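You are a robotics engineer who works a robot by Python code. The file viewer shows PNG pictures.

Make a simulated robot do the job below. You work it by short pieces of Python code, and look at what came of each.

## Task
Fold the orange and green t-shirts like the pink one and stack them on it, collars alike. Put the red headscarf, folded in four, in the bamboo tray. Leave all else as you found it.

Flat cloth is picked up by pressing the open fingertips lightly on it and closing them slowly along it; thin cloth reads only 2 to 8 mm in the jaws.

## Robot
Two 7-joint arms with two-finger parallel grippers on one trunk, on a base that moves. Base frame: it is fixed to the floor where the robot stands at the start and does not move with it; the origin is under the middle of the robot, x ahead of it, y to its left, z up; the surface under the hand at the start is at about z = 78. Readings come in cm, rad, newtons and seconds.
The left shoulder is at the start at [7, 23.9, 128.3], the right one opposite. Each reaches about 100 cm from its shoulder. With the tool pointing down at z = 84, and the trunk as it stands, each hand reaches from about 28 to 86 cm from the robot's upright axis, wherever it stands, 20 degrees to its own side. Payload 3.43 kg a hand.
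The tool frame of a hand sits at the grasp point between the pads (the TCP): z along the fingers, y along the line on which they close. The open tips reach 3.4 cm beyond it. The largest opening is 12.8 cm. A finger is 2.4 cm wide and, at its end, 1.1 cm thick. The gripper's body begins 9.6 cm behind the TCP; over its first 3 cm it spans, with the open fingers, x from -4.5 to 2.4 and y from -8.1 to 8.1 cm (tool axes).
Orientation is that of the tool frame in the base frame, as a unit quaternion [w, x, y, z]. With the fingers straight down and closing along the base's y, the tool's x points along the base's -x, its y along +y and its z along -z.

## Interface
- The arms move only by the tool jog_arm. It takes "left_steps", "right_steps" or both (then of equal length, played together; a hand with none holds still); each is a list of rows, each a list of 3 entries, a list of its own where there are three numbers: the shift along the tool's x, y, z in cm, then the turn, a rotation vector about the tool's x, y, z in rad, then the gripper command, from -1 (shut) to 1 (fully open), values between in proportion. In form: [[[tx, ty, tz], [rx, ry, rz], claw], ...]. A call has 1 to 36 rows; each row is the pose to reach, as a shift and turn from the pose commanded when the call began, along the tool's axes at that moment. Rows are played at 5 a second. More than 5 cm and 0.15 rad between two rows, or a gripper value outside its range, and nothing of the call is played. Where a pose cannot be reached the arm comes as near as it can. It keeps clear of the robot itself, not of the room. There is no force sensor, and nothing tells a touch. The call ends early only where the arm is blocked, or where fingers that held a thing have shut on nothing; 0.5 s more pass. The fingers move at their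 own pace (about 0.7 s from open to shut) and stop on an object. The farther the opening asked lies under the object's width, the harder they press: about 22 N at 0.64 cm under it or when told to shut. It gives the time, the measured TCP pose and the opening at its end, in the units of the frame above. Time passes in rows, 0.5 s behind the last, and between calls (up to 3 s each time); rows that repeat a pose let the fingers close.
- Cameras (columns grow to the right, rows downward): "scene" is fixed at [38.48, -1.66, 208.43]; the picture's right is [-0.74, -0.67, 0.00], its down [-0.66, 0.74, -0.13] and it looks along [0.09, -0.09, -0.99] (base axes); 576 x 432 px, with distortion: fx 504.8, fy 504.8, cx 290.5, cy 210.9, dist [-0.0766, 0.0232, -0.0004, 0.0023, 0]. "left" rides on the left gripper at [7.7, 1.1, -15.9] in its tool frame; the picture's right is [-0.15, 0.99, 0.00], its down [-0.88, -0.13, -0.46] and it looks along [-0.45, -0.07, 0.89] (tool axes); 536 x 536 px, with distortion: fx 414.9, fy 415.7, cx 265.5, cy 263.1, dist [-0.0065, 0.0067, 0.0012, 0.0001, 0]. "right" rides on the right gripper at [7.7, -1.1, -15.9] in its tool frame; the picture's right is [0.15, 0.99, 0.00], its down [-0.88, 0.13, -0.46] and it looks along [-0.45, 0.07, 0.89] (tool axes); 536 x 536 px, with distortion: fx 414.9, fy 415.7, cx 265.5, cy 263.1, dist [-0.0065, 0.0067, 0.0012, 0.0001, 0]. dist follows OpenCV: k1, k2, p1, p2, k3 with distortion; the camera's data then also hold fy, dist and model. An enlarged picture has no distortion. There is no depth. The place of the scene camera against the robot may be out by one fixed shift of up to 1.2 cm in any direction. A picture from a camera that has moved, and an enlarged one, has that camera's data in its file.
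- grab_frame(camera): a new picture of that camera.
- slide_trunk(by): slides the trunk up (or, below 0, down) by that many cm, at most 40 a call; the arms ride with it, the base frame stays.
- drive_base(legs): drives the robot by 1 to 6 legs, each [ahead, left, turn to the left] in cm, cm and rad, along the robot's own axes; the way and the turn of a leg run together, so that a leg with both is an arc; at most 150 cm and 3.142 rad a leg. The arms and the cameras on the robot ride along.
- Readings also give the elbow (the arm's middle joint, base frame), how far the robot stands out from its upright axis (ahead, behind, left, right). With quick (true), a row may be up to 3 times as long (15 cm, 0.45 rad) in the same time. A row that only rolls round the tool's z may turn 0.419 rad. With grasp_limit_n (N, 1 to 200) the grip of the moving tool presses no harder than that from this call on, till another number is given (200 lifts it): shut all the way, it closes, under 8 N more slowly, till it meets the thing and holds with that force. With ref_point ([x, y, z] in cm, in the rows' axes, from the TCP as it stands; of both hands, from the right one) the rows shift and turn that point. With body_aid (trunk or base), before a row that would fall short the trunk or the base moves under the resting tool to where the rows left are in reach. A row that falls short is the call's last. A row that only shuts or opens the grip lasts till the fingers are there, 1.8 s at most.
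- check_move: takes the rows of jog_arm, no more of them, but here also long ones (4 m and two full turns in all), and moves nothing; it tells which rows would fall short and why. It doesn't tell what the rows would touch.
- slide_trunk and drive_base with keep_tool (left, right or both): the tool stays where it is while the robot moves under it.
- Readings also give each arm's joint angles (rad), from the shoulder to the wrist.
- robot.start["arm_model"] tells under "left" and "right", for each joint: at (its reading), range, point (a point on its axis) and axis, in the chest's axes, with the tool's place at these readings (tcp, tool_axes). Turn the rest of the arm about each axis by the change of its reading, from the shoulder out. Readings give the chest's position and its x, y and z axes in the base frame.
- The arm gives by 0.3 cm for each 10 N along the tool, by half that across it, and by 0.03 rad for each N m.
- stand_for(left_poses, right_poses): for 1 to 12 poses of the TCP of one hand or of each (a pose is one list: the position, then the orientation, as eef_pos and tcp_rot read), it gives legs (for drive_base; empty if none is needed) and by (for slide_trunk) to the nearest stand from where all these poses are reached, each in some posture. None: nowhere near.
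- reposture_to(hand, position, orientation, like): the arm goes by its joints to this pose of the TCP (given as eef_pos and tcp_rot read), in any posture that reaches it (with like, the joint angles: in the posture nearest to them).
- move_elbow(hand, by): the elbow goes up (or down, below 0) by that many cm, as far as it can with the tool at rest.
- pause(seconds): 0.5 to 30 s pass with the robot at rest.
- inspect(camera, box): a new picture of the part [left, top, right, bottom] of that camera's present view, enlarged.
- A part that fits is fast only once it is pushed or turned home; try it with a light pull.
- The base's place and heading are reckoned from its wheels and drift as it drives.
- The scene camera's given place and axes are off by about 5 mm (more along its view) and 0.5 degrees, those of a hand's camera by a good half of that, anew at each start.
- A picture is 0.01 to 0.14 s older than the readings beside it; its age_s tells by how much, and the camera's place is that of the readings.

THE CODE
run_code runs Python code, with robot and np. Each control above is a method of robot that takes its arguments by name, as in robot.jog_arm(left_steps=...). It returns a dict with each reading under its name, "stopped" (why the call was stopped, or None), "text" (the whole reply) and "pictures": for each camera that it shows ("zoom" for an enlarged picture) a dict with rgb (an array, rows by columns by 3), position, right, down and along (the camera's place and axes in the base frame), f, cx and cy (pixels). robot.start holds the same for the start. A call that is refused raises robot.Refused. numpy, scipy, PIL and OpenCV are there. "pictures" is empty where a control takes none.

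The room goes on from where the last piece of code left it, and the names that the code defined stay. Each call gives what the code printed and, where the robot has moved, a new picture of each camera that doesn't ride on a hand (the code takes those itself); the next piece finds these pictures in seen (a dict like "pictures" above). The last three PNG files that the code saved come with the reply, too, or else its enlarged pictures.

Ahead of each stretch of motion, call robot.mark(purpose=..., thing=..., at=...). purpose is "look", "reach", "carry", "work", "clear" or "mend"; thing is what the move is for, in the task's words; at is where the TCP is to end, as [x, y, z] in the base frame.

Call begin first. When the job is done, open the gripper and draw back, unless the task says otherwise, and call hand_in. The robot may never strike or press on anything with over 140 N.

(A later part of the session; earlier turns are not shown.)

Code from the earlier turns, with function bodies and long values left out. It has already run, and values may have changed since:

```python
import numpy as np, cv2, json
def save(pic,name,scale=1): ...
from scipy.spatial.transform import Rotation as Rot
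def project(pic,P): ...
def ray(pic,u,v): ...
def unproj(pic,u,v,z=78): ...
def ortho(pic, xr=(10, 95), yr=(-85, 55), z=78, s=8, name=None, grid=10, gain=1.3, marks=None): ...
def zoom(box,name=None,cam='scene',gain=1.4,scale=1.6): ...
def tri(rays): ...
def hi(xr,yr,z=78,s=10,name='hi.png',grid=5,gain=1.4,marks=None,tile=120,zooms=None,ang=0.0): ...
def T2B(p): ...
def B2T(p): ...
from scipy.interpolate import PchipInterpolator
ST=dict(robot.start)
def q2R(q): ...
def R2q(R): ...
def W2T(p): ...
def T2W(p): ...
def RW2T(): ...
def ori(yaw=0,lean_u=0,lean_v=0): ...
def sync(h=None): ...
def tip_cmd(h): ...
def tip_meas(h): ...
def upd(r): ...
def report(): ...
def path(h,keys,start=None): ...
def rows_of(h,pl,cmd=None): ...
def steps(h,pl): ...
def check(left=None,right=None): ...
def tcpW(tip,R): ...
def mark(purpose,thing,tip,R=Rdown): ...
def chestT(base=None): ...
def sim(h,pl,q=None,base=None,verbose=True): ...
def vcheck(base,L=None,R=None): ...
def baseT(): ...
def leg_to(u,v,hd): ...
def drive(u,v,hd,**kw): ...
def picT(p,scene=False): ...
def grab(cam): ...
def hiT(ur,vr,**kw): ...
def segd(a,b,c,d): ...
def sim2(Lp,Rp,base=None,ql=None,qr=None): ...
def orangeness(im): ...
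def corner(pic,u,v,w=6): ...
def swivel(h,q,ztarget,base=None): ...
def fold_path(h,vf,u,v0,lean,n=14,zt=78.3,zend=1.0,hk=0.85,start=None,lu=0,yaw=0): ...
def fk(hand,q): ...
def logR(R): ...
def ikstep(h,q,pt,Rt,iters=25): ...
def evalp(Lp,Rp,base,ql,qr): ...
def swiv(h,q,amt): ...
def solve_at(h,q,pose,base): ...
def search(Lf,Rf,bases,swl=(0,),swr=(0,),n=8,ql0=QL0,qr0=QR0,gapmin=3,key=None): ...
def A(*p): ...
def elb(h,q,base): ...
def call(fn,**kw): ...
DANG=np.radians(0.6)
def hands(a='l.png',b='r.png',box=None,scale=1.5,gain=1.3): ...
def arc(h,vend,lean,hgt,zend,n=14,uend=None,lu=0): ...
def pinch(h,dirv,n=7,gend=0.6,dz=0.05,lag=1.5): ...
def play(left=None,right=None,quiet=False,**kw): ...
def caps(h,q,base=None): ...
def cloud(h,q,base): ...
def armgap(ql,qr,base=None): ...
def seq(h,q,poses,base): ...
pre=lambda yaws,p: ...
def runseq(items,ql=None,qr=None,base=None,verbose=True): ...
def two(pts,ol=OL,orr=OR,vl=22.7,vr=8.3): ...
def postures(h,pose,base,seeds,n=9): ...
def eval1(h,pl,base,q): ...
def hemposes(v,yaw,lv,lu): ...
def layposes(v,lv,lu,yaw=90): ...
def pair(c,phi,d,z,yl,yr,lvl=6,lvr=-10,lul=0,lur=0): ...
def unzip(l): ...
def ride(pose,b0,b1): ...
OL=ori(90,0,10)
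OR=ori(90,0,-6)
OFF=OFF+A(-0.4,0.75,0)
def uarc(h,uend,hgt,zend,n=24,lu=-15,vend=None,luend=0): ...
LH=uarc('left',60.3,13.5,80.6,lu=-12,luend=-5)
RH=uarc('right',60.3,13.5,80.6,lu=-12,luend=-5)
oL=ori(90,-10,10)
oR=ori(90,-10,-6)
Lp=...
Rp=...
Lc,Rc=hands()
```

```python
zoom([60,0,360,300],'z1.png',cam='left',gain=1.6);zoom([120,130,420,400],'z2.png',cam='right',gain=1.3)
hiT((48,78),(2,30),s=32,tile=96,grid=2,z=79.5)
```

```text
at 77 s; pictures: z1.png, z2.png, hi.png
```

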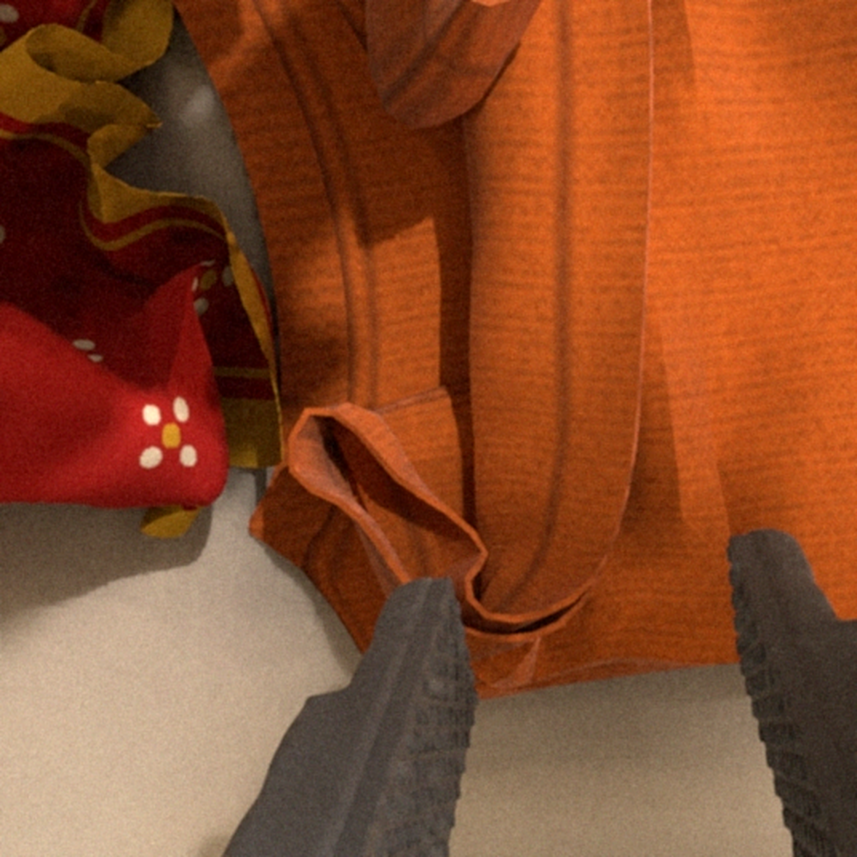

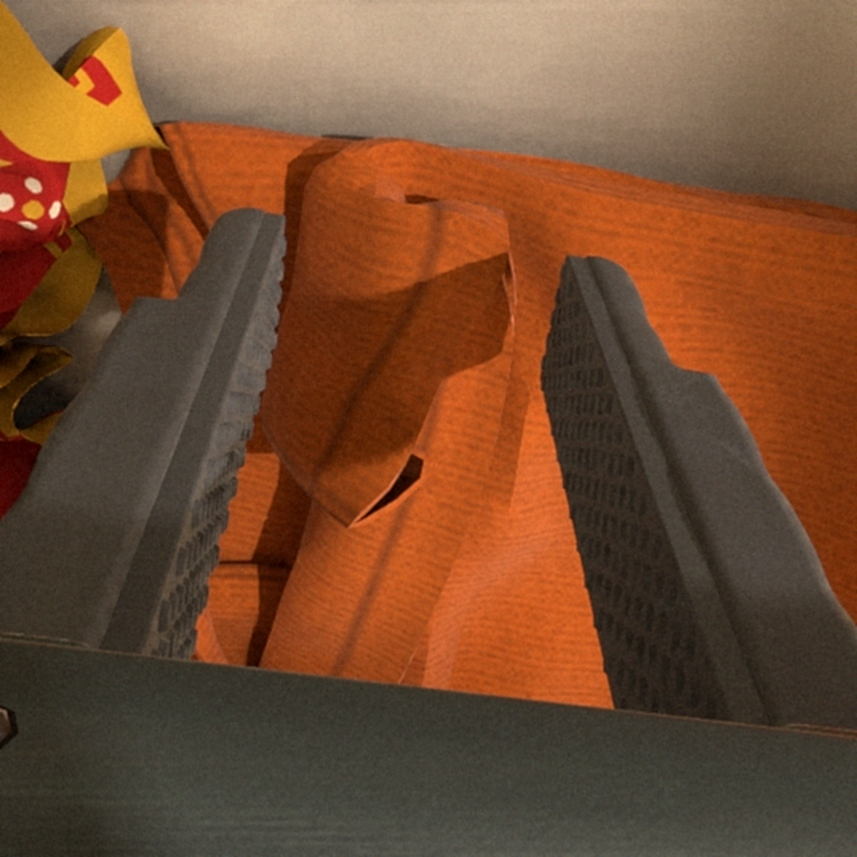

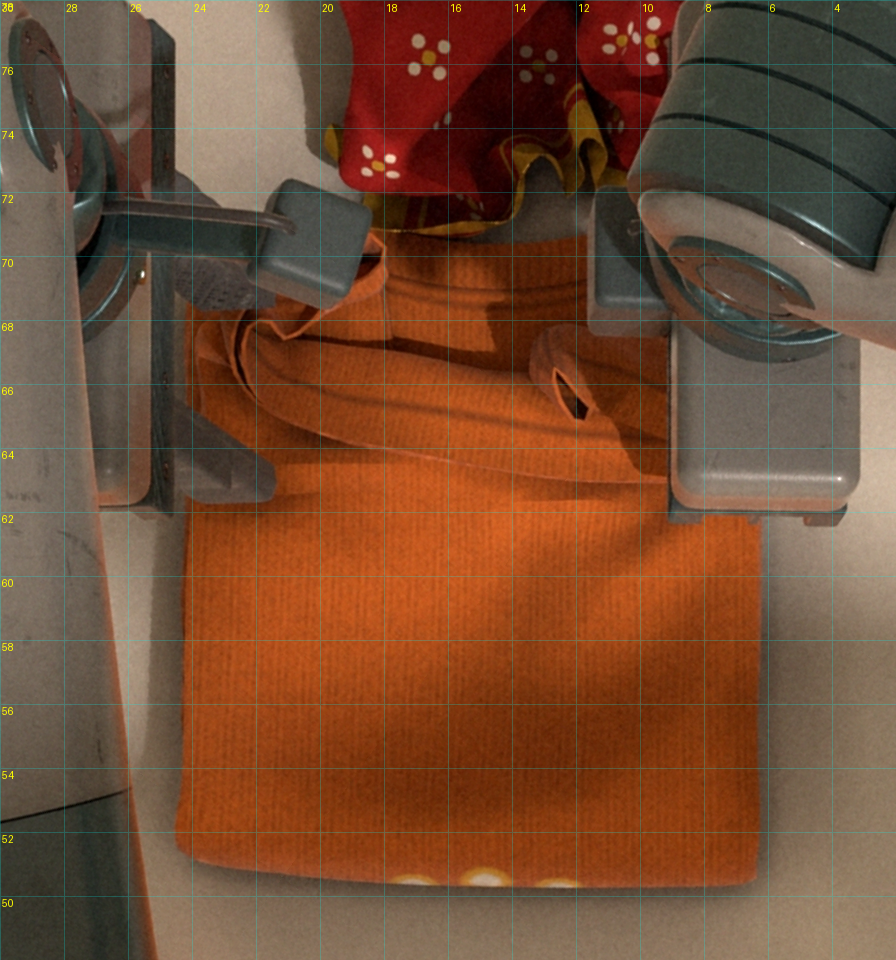

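```python
Lp=path('left',[(7,(52.3,22.5,83.0),OL,4.2)]);Rp=path('right',[(7,(51.7,8.4,83.0),OR,4.2)])
mark('reach','orange t-shirt',(51.7,8.4,83),OR)
Lprev,Rprev=Lc,Rc
play(Lp,Rp)
Lc,Rc=hands()
ortho(Lc,xr=(42,72),yr=(0,30),s=25,name='o1.png',grid=2,z=79);ortho(Rc,xr=(42,72),yr=(0,30),s=25,name='o2.png',grid=2,z=79)
```

```text
t 79.3 stopped None base [0.39, -18.36, 0.132] chest z 145.3
left tip [52.18 22.59 83.05] err [-0.12  0.09  0.05] rot err 0.003 open 4.29 elbow [ 18.1  24.9 109.5] q [0.461, 0.284, -0.424, 1.346, 0.6, -1.672, 1.567]
right tip [51.73  8.42 82.99] err [ 0.03  0.02 -0.01] rot err 0.002 open 4.32 elbow [ 45.9 -27.7 113.6] q [0.717, 0.082, -1.248, 1.332, 0.705, -1.435, -0.101]
at 79 s; pictures: scene, hands.png, o1.png, o2.png
```

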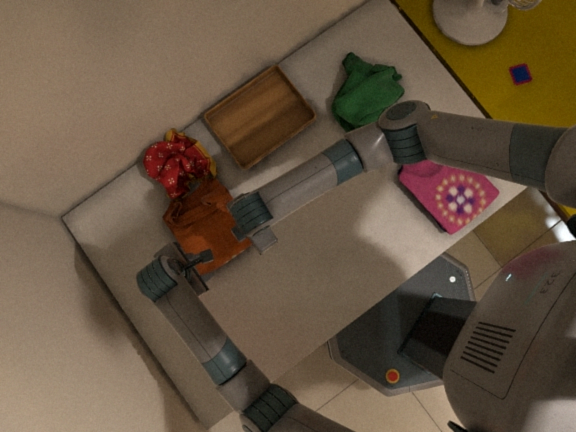

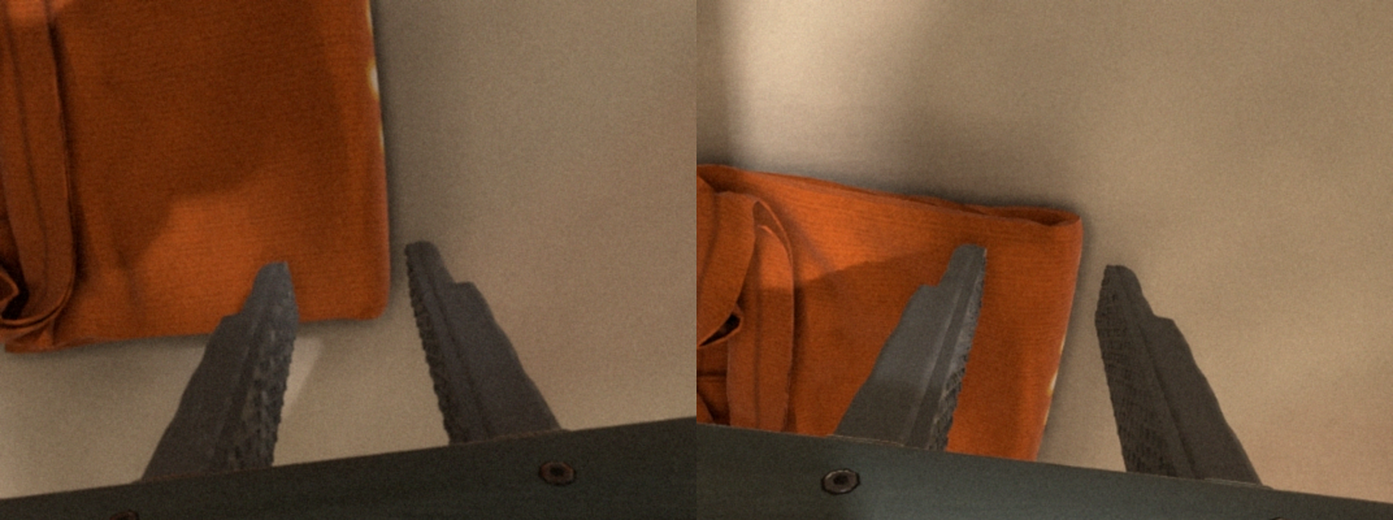

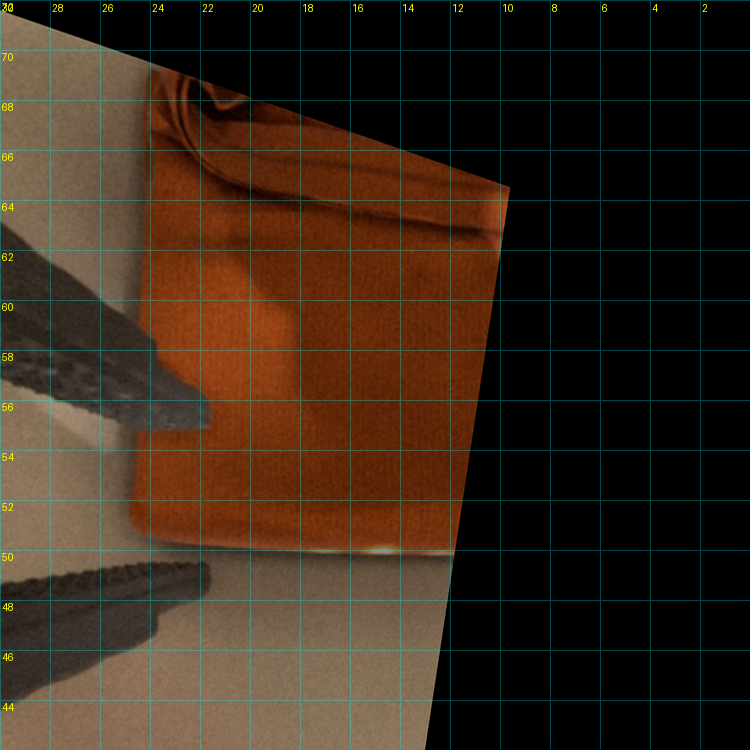

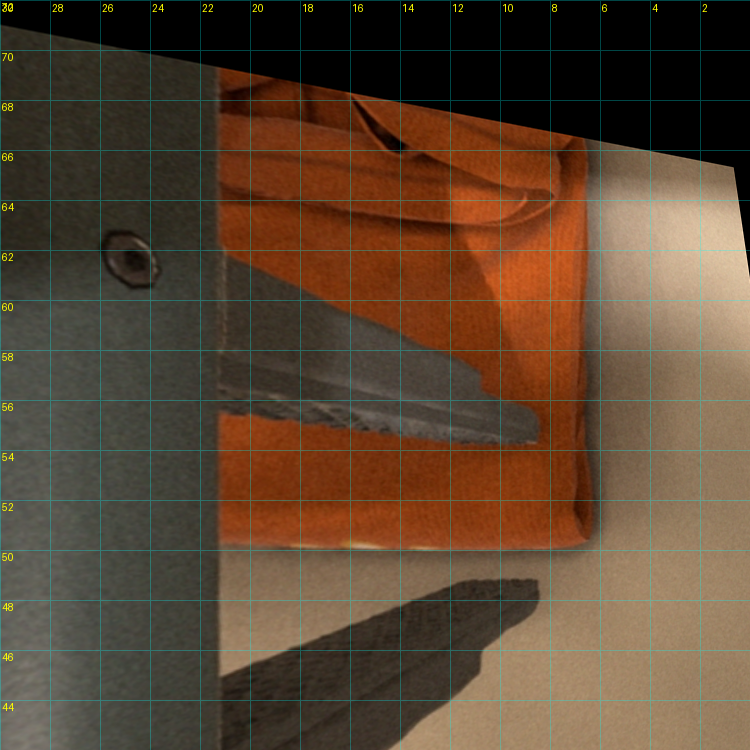

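```python
Lp=path('left',[(4,(51.6,22.6,80.2),OL,3.2),(4,(51.6,22.6,78.6),None,None)]);Rp=path('right',[(4,(51.25,8.5,80.2),OR,3.2),(4,(51.25,8.5,78.55),None,None)])
mark('reach','orange t-shirt',(51.25,8.5,78.55),OR)
play(Lp,Rp)
zoom([180,100,380,250],'z0.png',cam='right')
mark('work','orange t-shirt',(52.5,8.5,78.55),OR)
play(pinch('left',(1,0),n=7,gend=0.8),pinch('right',(1,0),n=7,gend=0.8))
Lc,Rc=hands()
zoom([180,100,380,300],'z2.png',cam='right')
```

```text
t 81.5 stopped None base [0.39, -18.36, 0.132] chest z 145.32
left tip [51.59 22.69 78.93] err [-0.01  0.09  0.33] rot err 0.006 open 3.19 elbow [ 17.7  24.1 108.9] q [0.44, 0.271, -0.431, 1.248, 0.579, -1.566, 1.52]
right tip [51.21  8.59 78.88] err [-0.04  0.09  0.33] rot err 0.009 open 3.13 elbow [ 44.3 -26.9 112.6] q [0.681, 0.052, -1.265, 1.222, 0.67, -1.339, -0.136]
t 84.4 stopped None base [0.39, -18.36, 0.132] chest z 145.3
left tip [52.75 22.7  78.97] err [-0.05  0.1   0.32] rot err 0.008 open 0.73 elbow [ 18.8  23.9 109.3] q [0.464, 0.257, -0.433, 1.208, 0.574, -1.555, 1.511]
right tip [52.34  8.63 78.94] err [-0.11  0.13  0.34] rot err 0.001 open 0.51 elbow [ 44.8 -26.6 113. ] q [0.695, 0.049, -1.251, 1.189, 0.691, -1.33, -0.166]
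at 85 s; pictures: scene, z0.png, hands.png, z2.png
```

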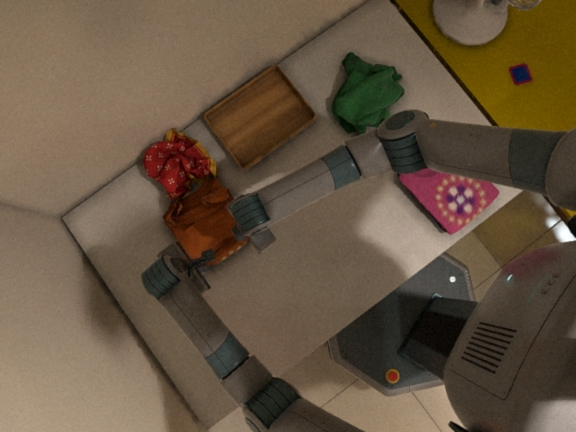

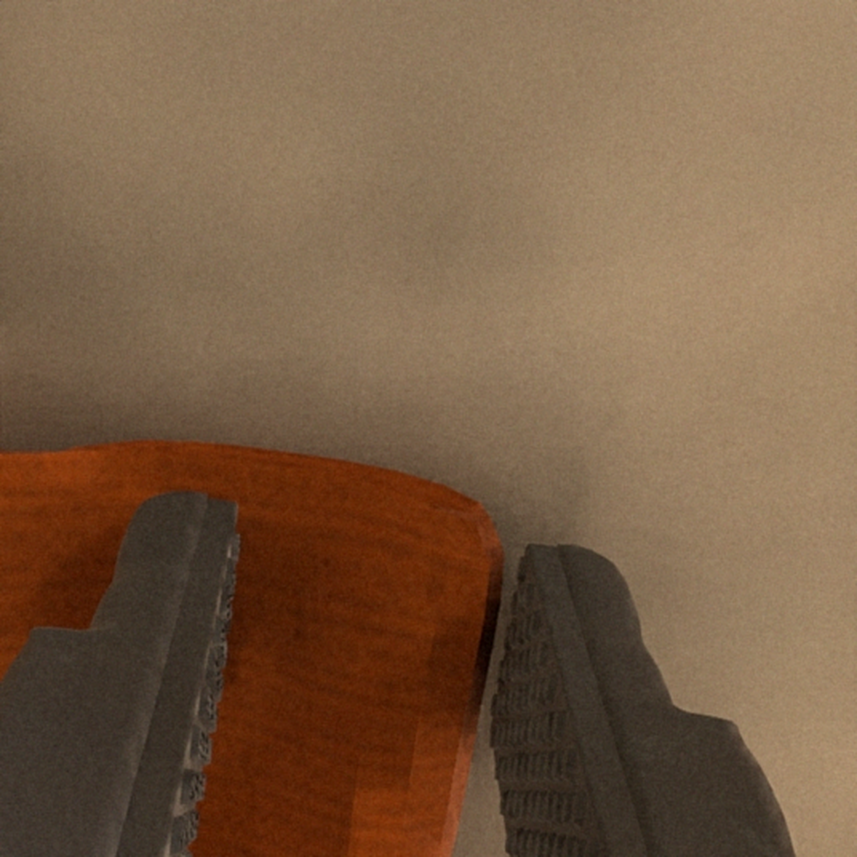

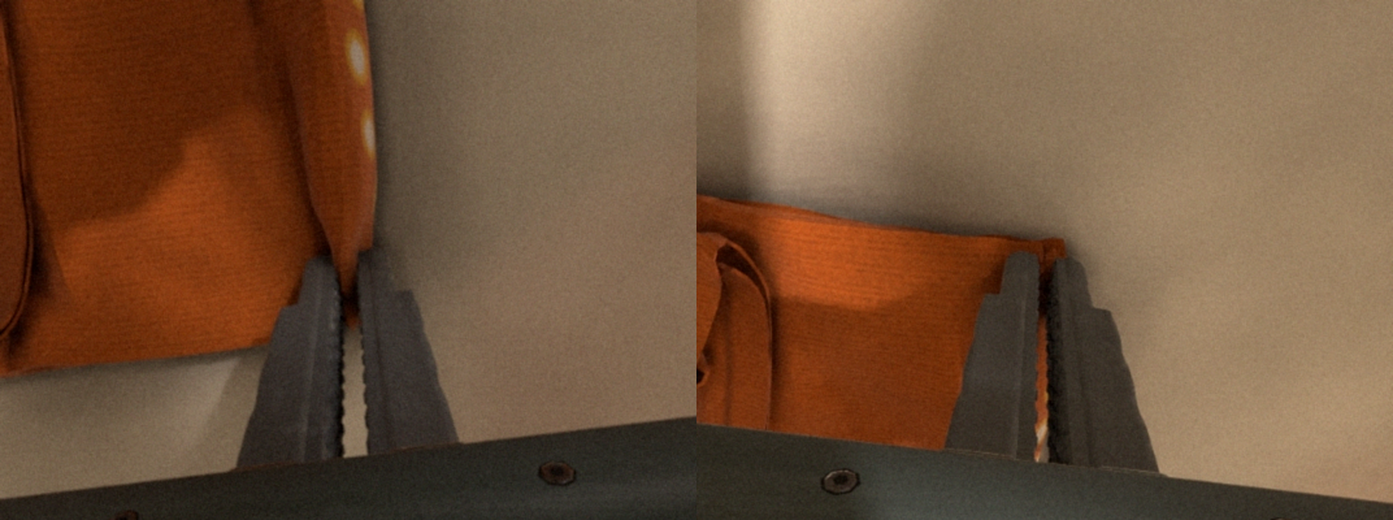

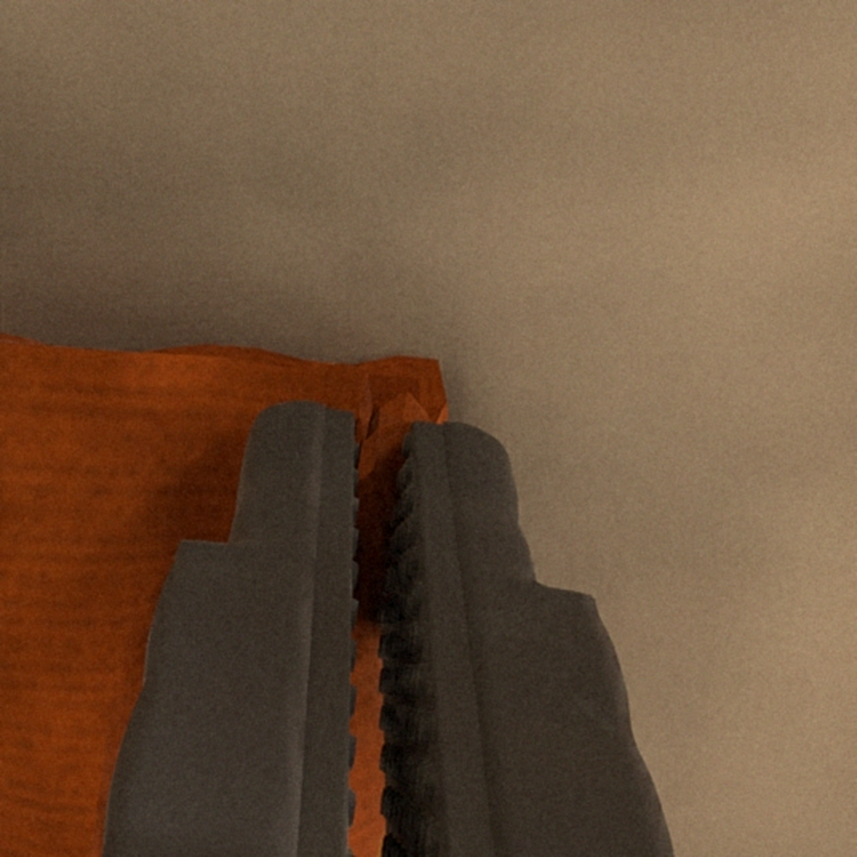

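```python
def pairpath(keys,start,d=14.1,yl=90,yr=90):
    """keys: (n, u, v, z, phi, lvl, lvr, lul, lur)"""
    ts=np.cumsum([0]+[k[0] for k in keys]); X=np.array([start]+[k[1:] for k in keys],float)
    Y=PchipInterpolator(ts,X)(np.arange(1,ts[-1]+1))
    return unzip([pair(y[:2],y[3],d,y[2],yl,yr,y[4],y[5],y[6],y[7]) for y in Y])
pl,pr=tip_cmd('left')[0],tip_cmd('right')[0]; c=(pl+pr)/2; dd=pl-pr; ph=np.degrees(np.arctan2(-dd[0],dd[1])); print(c,np.linalg.norm(dd),ph)
Lp,Rp=pairpath([(5,49,15.5,83,0,10,-6,0,0),(7,49,14,94,0,10,-6,-8,-8),(6,51,11,102,-10,10,-6,-10,-8),(6,52,8,105,-35,10,-6,-10,-5)],(c[0],c[1],c[2],ph,10,-6,0,0))
m,ql,qr=runseq([('move',Lp,Rp)]);print(steps('left',Lp),steps('right',Rp),robot.check_move(left_steps=rows_of('left',Lp),right_steps=rows_of('right',Rp))['text'])
Hn=baseT()+(145.25,)
for SB in [(0,0,-65,145.2),(3,0,-65,145.2),(3,-2,-60,145.2),(3,2,-60,145.2)]:
    print(SB)
    l,r=ride(Lp[-1],Hn,SB),ride(Rp[-1],Hn,SB); ph0=-35+SB[2]-Hn[2]; c0=(l[0]+r[0])[:2]/2; print(c0)
    turn=pairpath([(8,45,-40.5,104,-180,8,-4,-5,22)],(c0[0],c0[1],105,ph0,10,-6,-10,-5))
    lay=pairpath([(8,24,-40.5,82.5,-180,8,-4,-5,22),(2,19,-40.5,83,-180,8,-4,-5,22)],(45,-40.5,104,-180,8,-4,-5,22))
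    runseq([('move',*turn),('move',*lay)],ql,qr,SB)
```

```text
[52.625 15.55  78.625] 14.104431927589276 -1.4219436584423908
move {'ev': 34.7, 'err': 0.003, 'gap': 4.5, 'q4': 1.17} L [ 25.5  33.7 121.2] [ 0.86  0.46 -0.84  1.67  1.13 -1.77  1.52] R [ 55.9 -30.2 127.2] [ 1.12  0.21 -1.45  1.94  1.03 -1.77  1.03]
(1.74, 0.092) (1.74, 0.092) every row is in reach
(0, 0, -65, 145.2)
[ 29.81848597 -45.85195039]
move {'ev': -17.6, 'err': 0.003, 'gap': 4.6, 'q4': 1.44} L [ 56.7 -18.9 128.7] [ 1.09  0.54 -1.15  1.45  1.28 -1.77  0.39] R [  4.  -41.7 119.6] [ 0.88 -0.16 -1.28  1.6   0.65 -1.58  1.92]
move {'ev': -19.1, 'err': 0.003, 'gap': 4.8, 'q4': 1.24} L [ 39.7 -23.6 116.3] [ 0.81  0.12 -1.34  1.25  0.98 -1.5   0.64] R [-23.5 -40.8 110.6] [ 0.52  0.43 -1.47  1.95  0.37 -1.24  1.93]
(3, 0, -65, 145.2)
[ 32.81848597 -45.85195039]
move {'ev': -17.7, 'err': 0.003, 'gap': 4.6, 'q4': 1.48} L [ 59.  -19.6 128.4] [ 1.09  0.51 -1.17  1.5   1.28 -1.77  0.46] R [  4.6 -42.7 118.6] [ 0.86 -0.1  -1.28  1.71  0.65 -1.62  1.95]
move {'ev': -19.9, 'err': 0.003, 'gap': 4.8, 'q4': 1.24} L [ 40.9 -24.4 116.2] [ 0.81  0.07 -1.36  1.24  0.97 -1.49  0.68] R [-23.5 -40.8 111.1] [ 0.5   0.49 -1.47  2.    0.35 -1.22  1.93]
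(3, -2, -60, 145.2)
[ 36.70127842 -45.07861758]
move {'ev': -15.4, 'err': 0.003, 'gap': 4.6, 'q4': 1.46} L [ 58.6 -19.5 128.4] [ 1.11  0.44 -1.21  1.48  1.28 -1.77  0.45] R [  6.1 -45.5 117.9] [ 0.85 -0.04 -1.27  1.79  0.63 -1.66  2.04]
move {'ev': -19.8, 'err': 0.003, 'gap': 4.8, 'q4': 1.23} L [ 40.5 -24.2 116.2] [ 0.81  0.01 -1.41  1.24  0.97 -1.5   0.67] R [-22.3 -44.3 111.1] [ 0.46  0.54 -1.48  2.06  0.28 -1.25  2.04]
(3, 2, -60, 145.2)
[ 36.70127842 -41.07861758]
move {'ev': -11.8, 'err': 0.003, 'gap': 4.6, 'q4': 1.31} L [ 56.1 -18.7 128.9] [ 1.13  0.34 -1.2   1.31  1.25 -1.77  0.37] R [  4.8 -43.2 118.6] [ 0.87  0.01 -1.23  1.76  0.67 -1.62  1.97]
move {'ev': -18.9, 'err': 0.003, 'gap': 4.8, 'q4': 1.04} L [ 37.6 -22.7 117.5] [ 0.84 -0.08 -1.38  1.04  0.98 -1.47  0.57] R [-23.3 -41.1 111.9] [ 0.47  0.57 -1.4   2.02  0.36 -1.2   1.95]
at 86 s; pictures: scene
```

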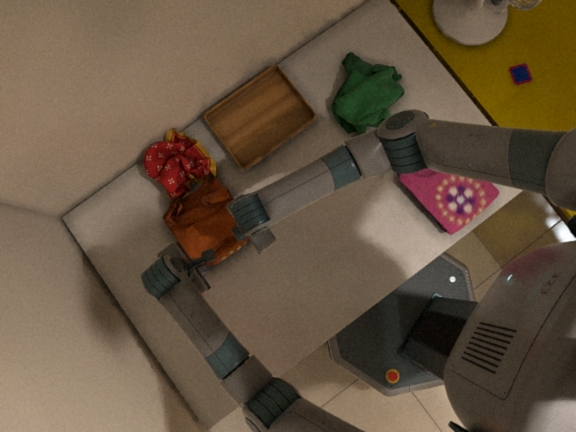

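```python
mark('carry','orange t-shirt',Rp[-1][0],Rp[-1][1])
play(Lp,Rp)
Lc,Rc=hands()
zoom([150,170,290,290],'z1.png')
```

```text
t 91.7 stopped None base [0.39, -18.36, 0.132] chest z 145.27
left tip [ 56.03  13.86 105.01] err [-0.01  0.09  0.01] rot err 0.007 open 0.68 elbow [ 25.5  34.5 121.4] q [0.864, 0.469, -0.86, 1.714, 1.141, -1.759, 1.562]
right tip [ 47.98   2.28 105.07] err [0.03 0.06 0.07] rot err 0.004 open 0.46 elbow [ 57.1 -29.8 127.8] q [1.138, 0.22, -1.47, 1.981, 1.045, -1.763, 1.077]
at 92 s; pictures: scene, hands.png, z1.png
```

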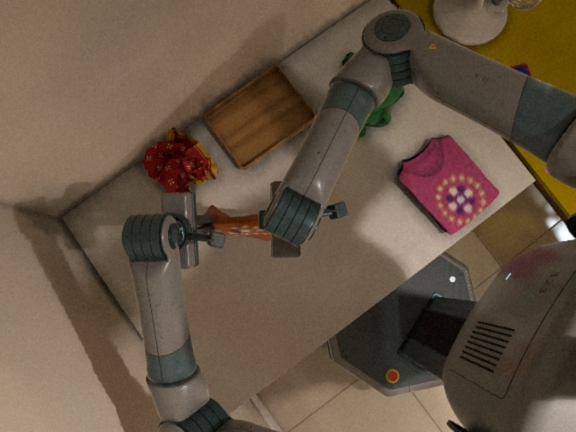

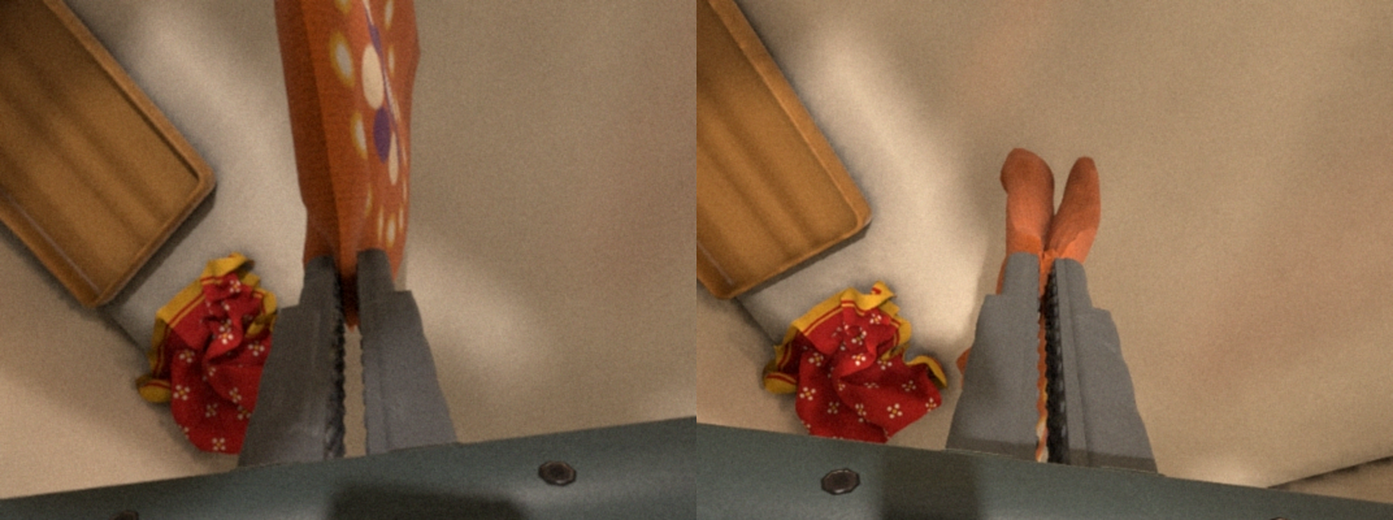

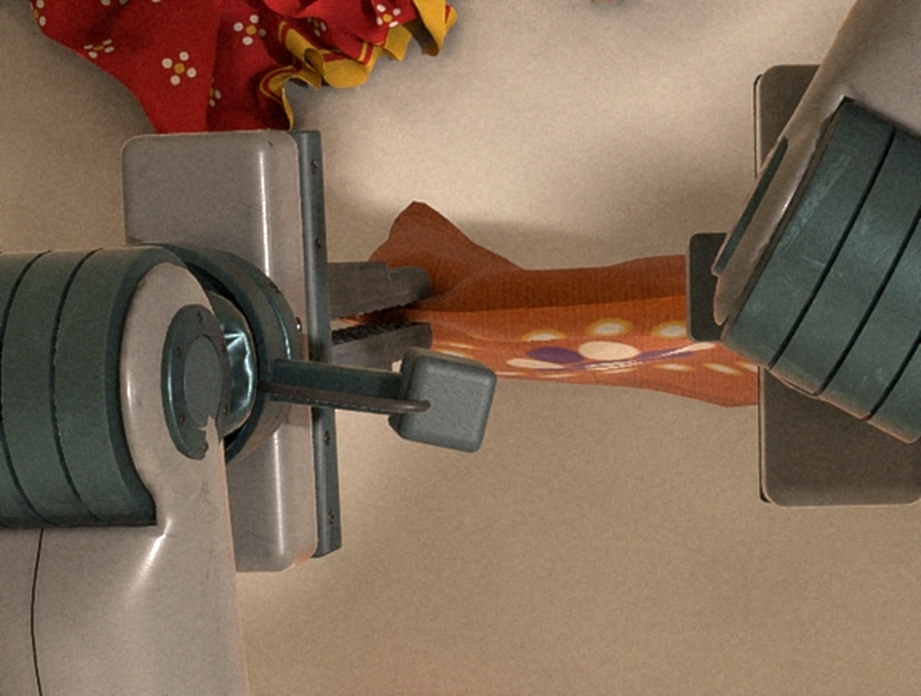

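```python
def legs_through(pts):
    cur=baseT(); out=[]
    for u,v,hd in pts:
        u0,v0,h0=cur; th=np.radians(hd-h0); a=np.radians(h0)
        d=np.array([[np.cos(a),np.sin(a)],[-np.sin(a),np.cos(a)]])@np.array([u-u0,v-v0])
        if abs(th)>1e-4: d=np.linalg.solve(np.array([[np.sin(th),-(1-np.cos(th))],[1-np.cos(th),np.sin(th)]])/th,d)
        out.append([float(d[0]),float(d[1]),float(th)]); cur=(u,v,hd)
    return out
def drives(pts,**kw):
    r=robot.drive_base(legs=legs_through(pts),**kw); upd(r); sync(); report(); print('baseT',np.round(baseT(),1))
    if r['stopped']: print(r['text'])
mark('carry','orange t-shirt',(45,-33.4,104))
drives([(-2,-4,-25),(3,2,-60)])
Lc,Rc=hands()
hiT((15,60),(-62,-20),s=20,tile=140,grid=2,z=80)
```

```text
t 96.0 stopped None base [3.91, 1.39, -1.232] chest z 145.27
left tip [ 43.96 -42.53 104.97] err [0. 0. 0.] rot err 0.0 open 0.65 elbow [ 57.9  -8.5 121.4] q [0.866, 0.469, -0.862, 1.712, 1.14, -1.759, 1.562]
right tip [ 30.97 -36.89 105.07] err [0. 0. 0.] rot err 0.0 open 0.43 elbow [  1.3 -52.3 127.8] q [1.138, 0.22, -1.47, 1.981, 1.045, -1.763, 1.077]
baseT [  2.9   2.6 -58.4]
at 98 s; pictures: scene, hands.png, hi.png
```

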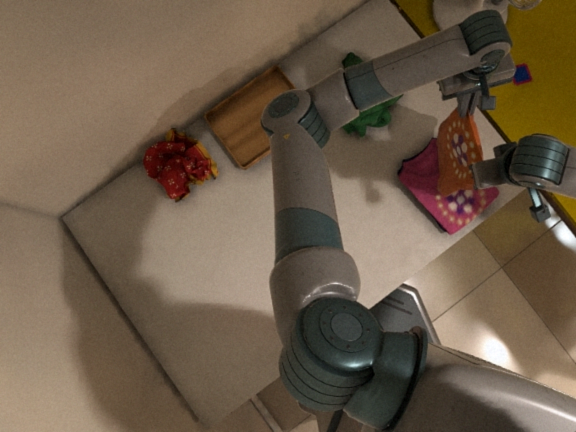

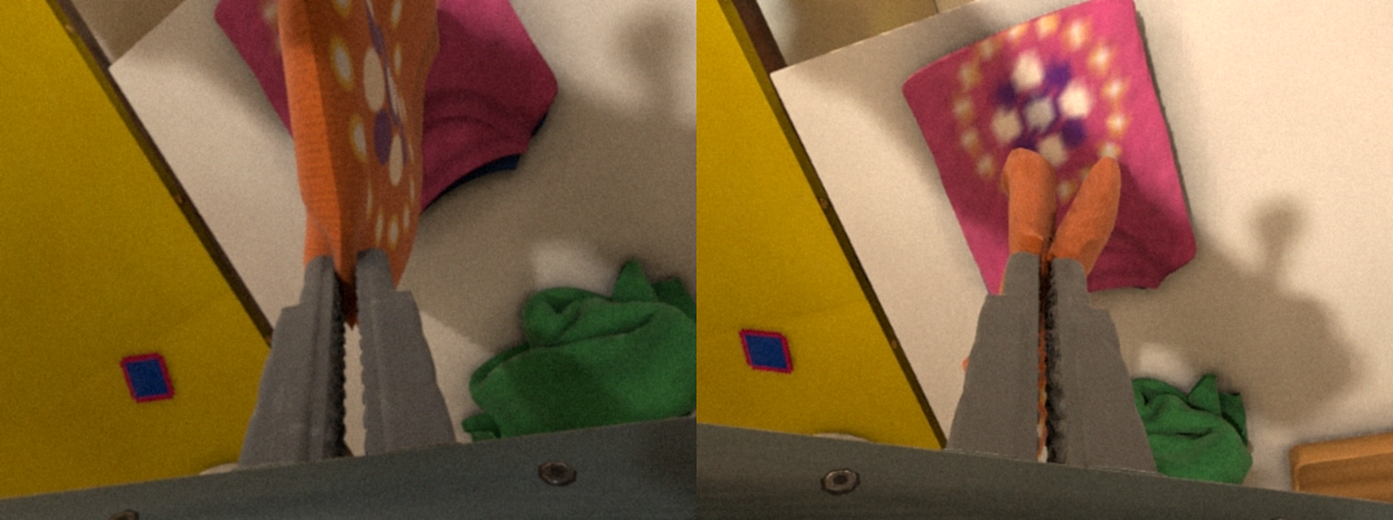

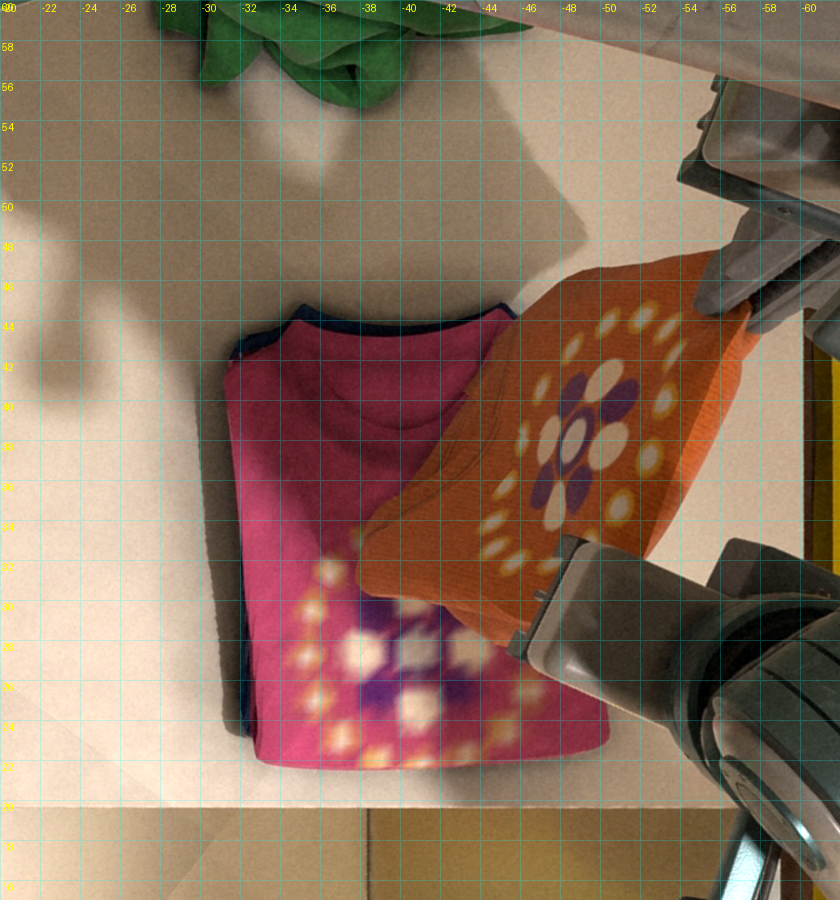

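```python
print('table corner L',unproj(Lc,109/1.3,67/1.3).round(2),'R',unproj(Rc,(773-697)/1.3,72/1.3).round(2))
ortho(Lc,xr=(15,60),yr=(-65,-20),s=18,name='o1.png',grid=2,z=78);ortho(Rc,xr=(15,60),yr=(-65,-20),s=18,name='o2.png',grid=2,z=78)
hiT((15,60),(-65,-20),s=18,tile=140,grid=2,z=78)
```

```text
table corner L [ 19.81 -58.73  78.  ] R [ 19.71 -59.14  78.  ]
at 98 s; pictures: o1.png, o2.png, hi.png
```

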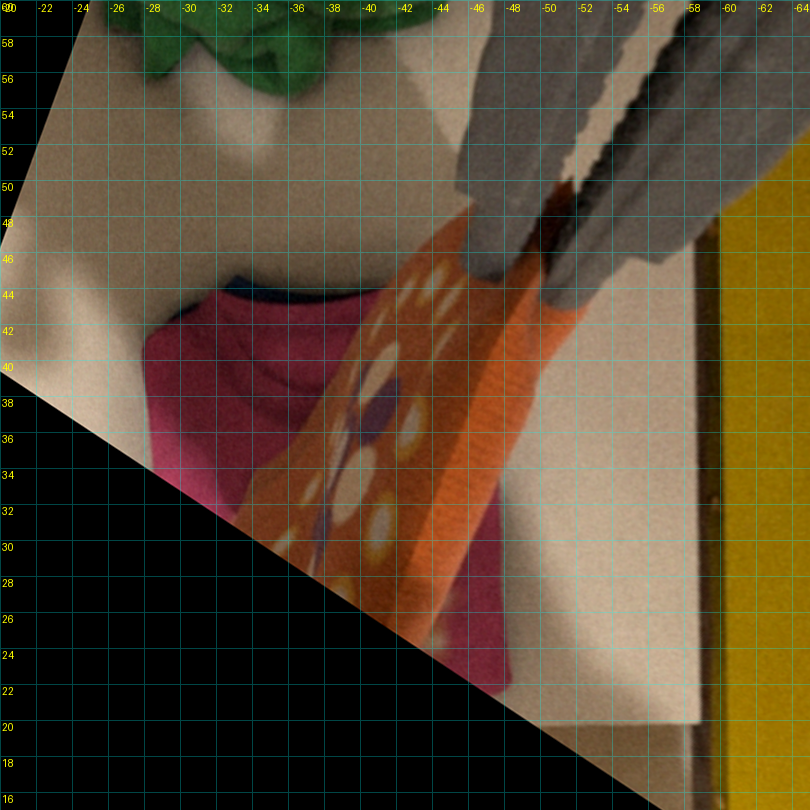

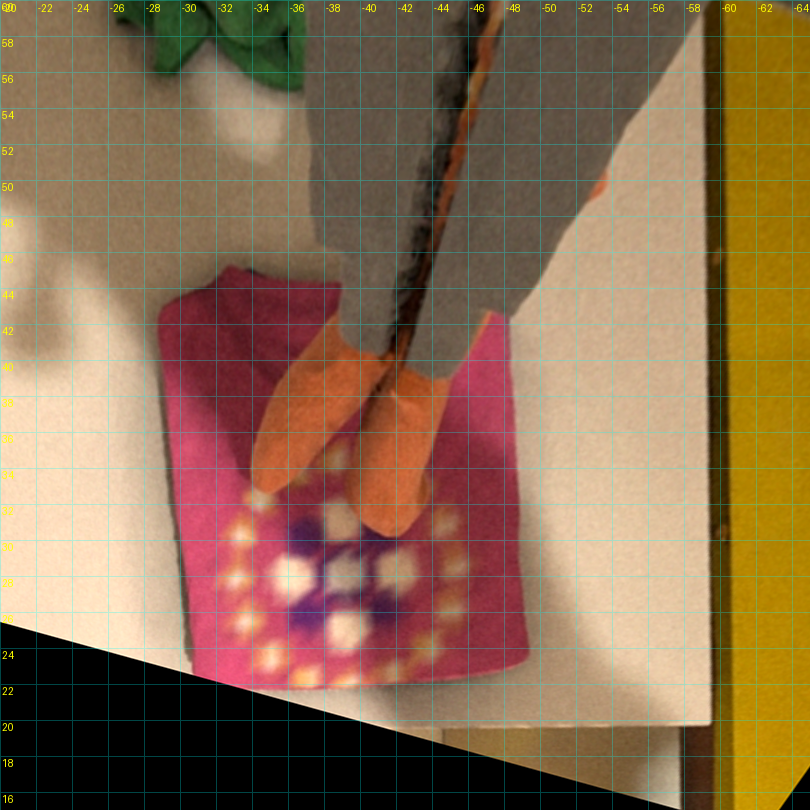

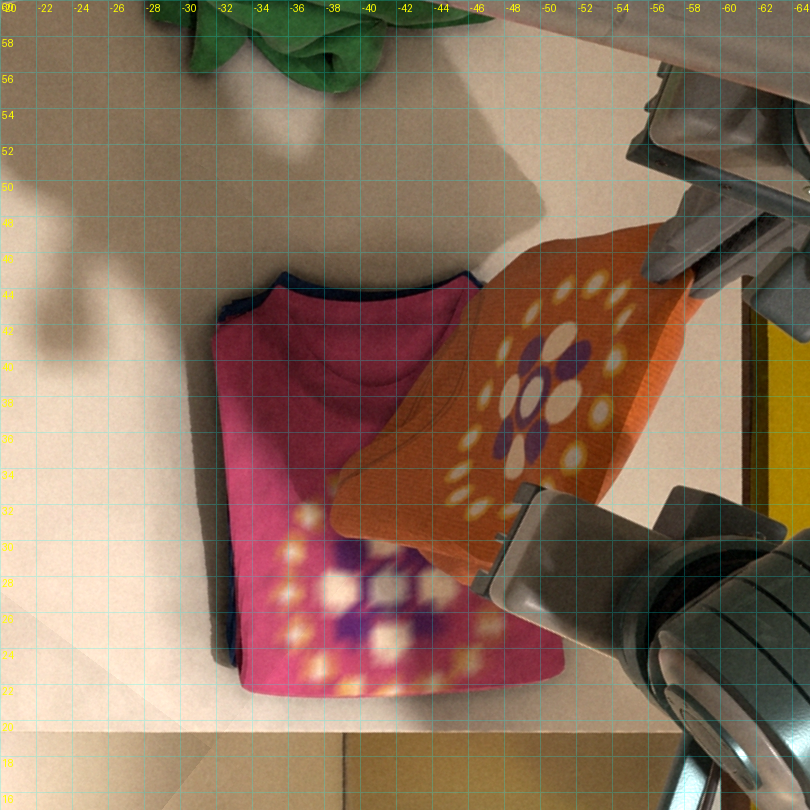

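```python
def correct(du,dv,dang=0,about=(0,0)):
    global OFF,DANG
    Rz=Rot.from_euler('z',dang,degrees=True).as_matrix(); a=A(about[0],about[1],0)
    OFF=Rz@(OFF-a)+a+A(du,dv,0); DANG+=np.radians(dang)
correct(-0.1,-2.0,-0.4,(35,-45))
def pairstate():
    pl,pr=tip_cmd('left')[0],tip_cmd('right')[0]; c=(pl+pr)/2; dd=pl-pr; return c,np.linalg.norm(dd),np.degrees(np.arctan2(-dd[0],dd[1]))
c,d,ph=pairstate();print(c,d,ph,baseT())
vline=lambda u:-41.35+(u-22)*0.062
PH=-176.5
turn=pairpath([(16,46.5,vline(46.5),104,PH,8,-4,-5,22)],(c[0],c[1],c[2],ph,10,-6,-10,-5))
K=[(3,46,101),(3,43,99.3),(3,39.5,97),(3,36,94.7),(5,30,89),(4,25.8,84.5),(3,24.3,82.7)]
lay=pairpath([(n,u,vline(u),z,PH,8,-4,-5,22) for n,u,z in K],(46.5,vline(46.5),104,PH,8,-4,-5,22))
runseq([('move',*turn),('move',*lay)]);print(steps('left',turn[0]),steps('right',turn[1]))
check(turn[0]+lay[0],turn[1]+lay[1])
```

```text
[ 37.39929717 -41.72804772 105.01869333] 14.162552760945688 -113.88785128785419 (np.float64(3.112823746210007), np.float64(0.8048880173589161), np.float64(-58.83840036011741))
move {'ev': -11.2, 'err': 0.003, 'gap': 4.6, 'q4': 1.35} L [ 57.5 -17.7 128.7] [ 1.12  0.38 -1.18  1.35  1.25 -1.77  0.41] R [  6.2 -44.7 119.3] [ 0.89  0.   -1.26  1.76  0.69 -1.6   1.96]
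move {'ev': -17.6, 'err': 0.001, 'gap': 4.8, 'q4': 1.05} L [ 41.  -22.1 117.7] [ 0.85 -0.01 -1.36  1.05  1.   -1.46  0.55] R [-18.3 -43.4 111.7] [ 0.53  0.49 -1.43  1.94  0.4  -1.19  1.92]
(0.52, 0.075) (1.0, 0.073)
every row is in reach {'left': (1.72, 0.075), 'right': (1.72, 0.073)}
at 98 s; pictures: scene
```

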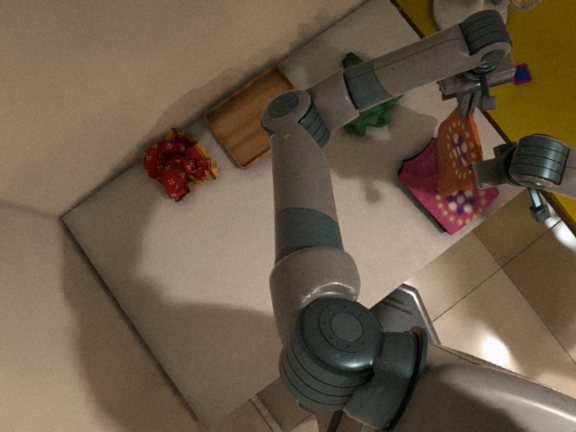

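```python
mark('carry','orange t-shirt',turn[1][-1][0],turn[1][-1][1])
play(*turn)
Lc,Rc=hands()
hiT((15,60),(-65,-20),s=18,tile=140,grid=2,z=81)
```

```text
t 102.6 stopped None base [3.89, 1.39, -1.232] chest z 145.24
left tip [ 46.89 -46.9  104.07] err [-0.04 -0.04  0.07] rot err 0.002 open 0.62 elbow [ 57.9 -17.5 128.2] q [1.108, 0.384, -1.164, 1.403, 1.243, -1.789, 0.435]
right tip [ 46.14 -32.75 103.97] err [ 0.08  0.04 -0.03] rot err 0.006 open 0.41 elbow [  6.4 -45.  118.8] q [0.881, 0.003, -1.267, 1.791, 0.672, -1.62, 1.984]
at 104 s; pictures: scene, hands.png, hi.png
```

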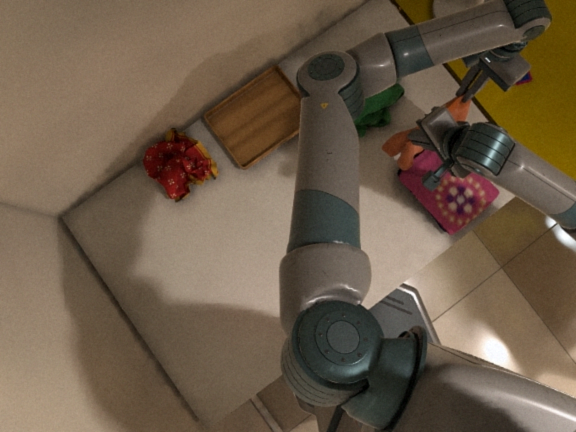

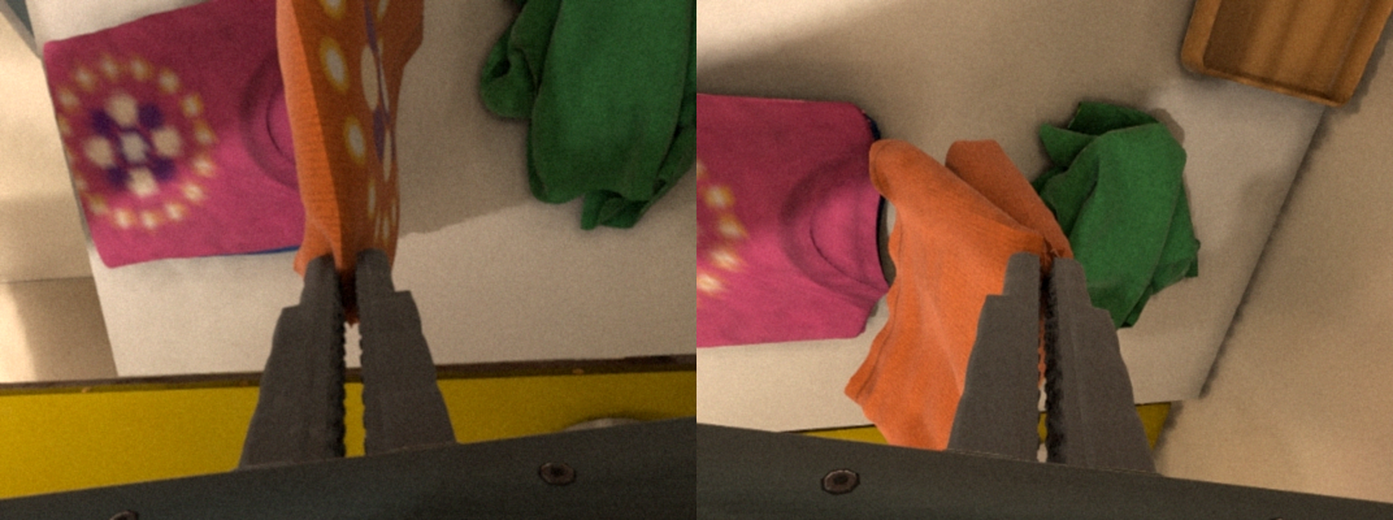

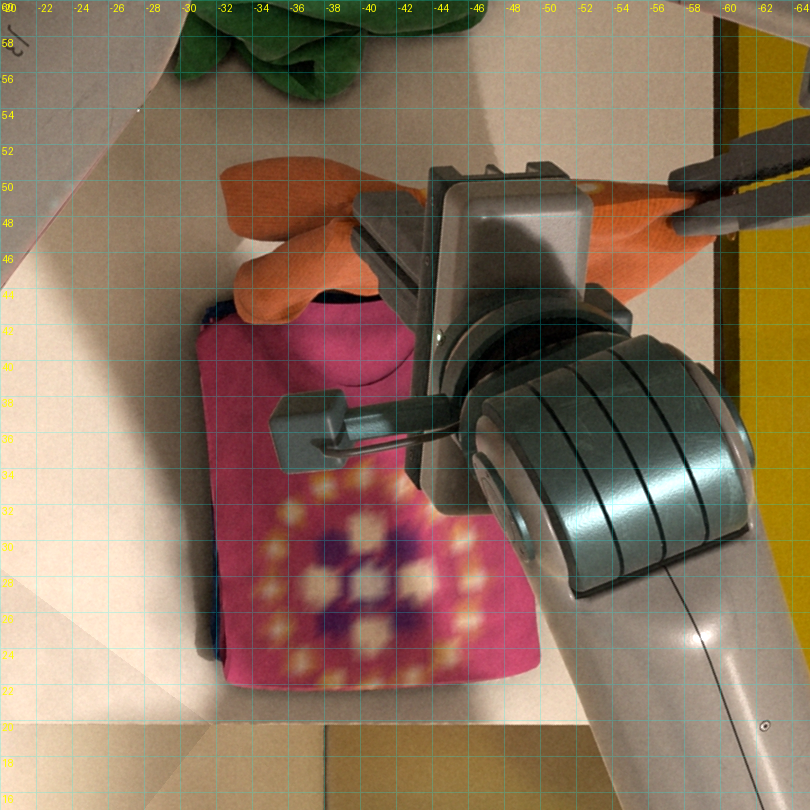

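```python
K=[(3,46.3,101),(3,43.5,99.3),(4,39,97),(4,35.3,94.5),(5,30,89),(4,25.8,84.5),(3,24.3,82.7)]
lay=pairpath([(n,u,vline(u),z,PH,8,-4,-5,22) for n,u,z in K],(46.5,vline(46.5),104,PH,8,-4,-5,22))
mark('carry','orange t-shirt',lay[1][-1][0],lay[1][-1][1])
play(lay[0][:14],lay[1][:14])
Lc,Rc=hands()
hiT((15,60),(-65,-20),s=18,tile=140,grid=2,z=81)
```

```text
t 107.5 stopped None base [3.89, 1.39, -1.232] chest z 145.31
left tip [ 35.71 -47.6   94.49] err [-0.02 -0.03 -0.01] rot err 0.002 open 0.62 elbow [ 51.3 -19.7 122.2] q [0.969, 0.225, -1.241, 1.368, 1.107, -1.676, 0.555]
right tip [ 34.88 -33.5   94.48] err [ 0.01 -0.02 -0.02] rot err 0.003 open 0.38 elbow [ -5.8 -45.7 113.7] q [0.709, 0.258, -1.354, 1.977, 0.548, -1.496, 1.984]
at 108 s; pictures: scene, hands.png, hi.png
```

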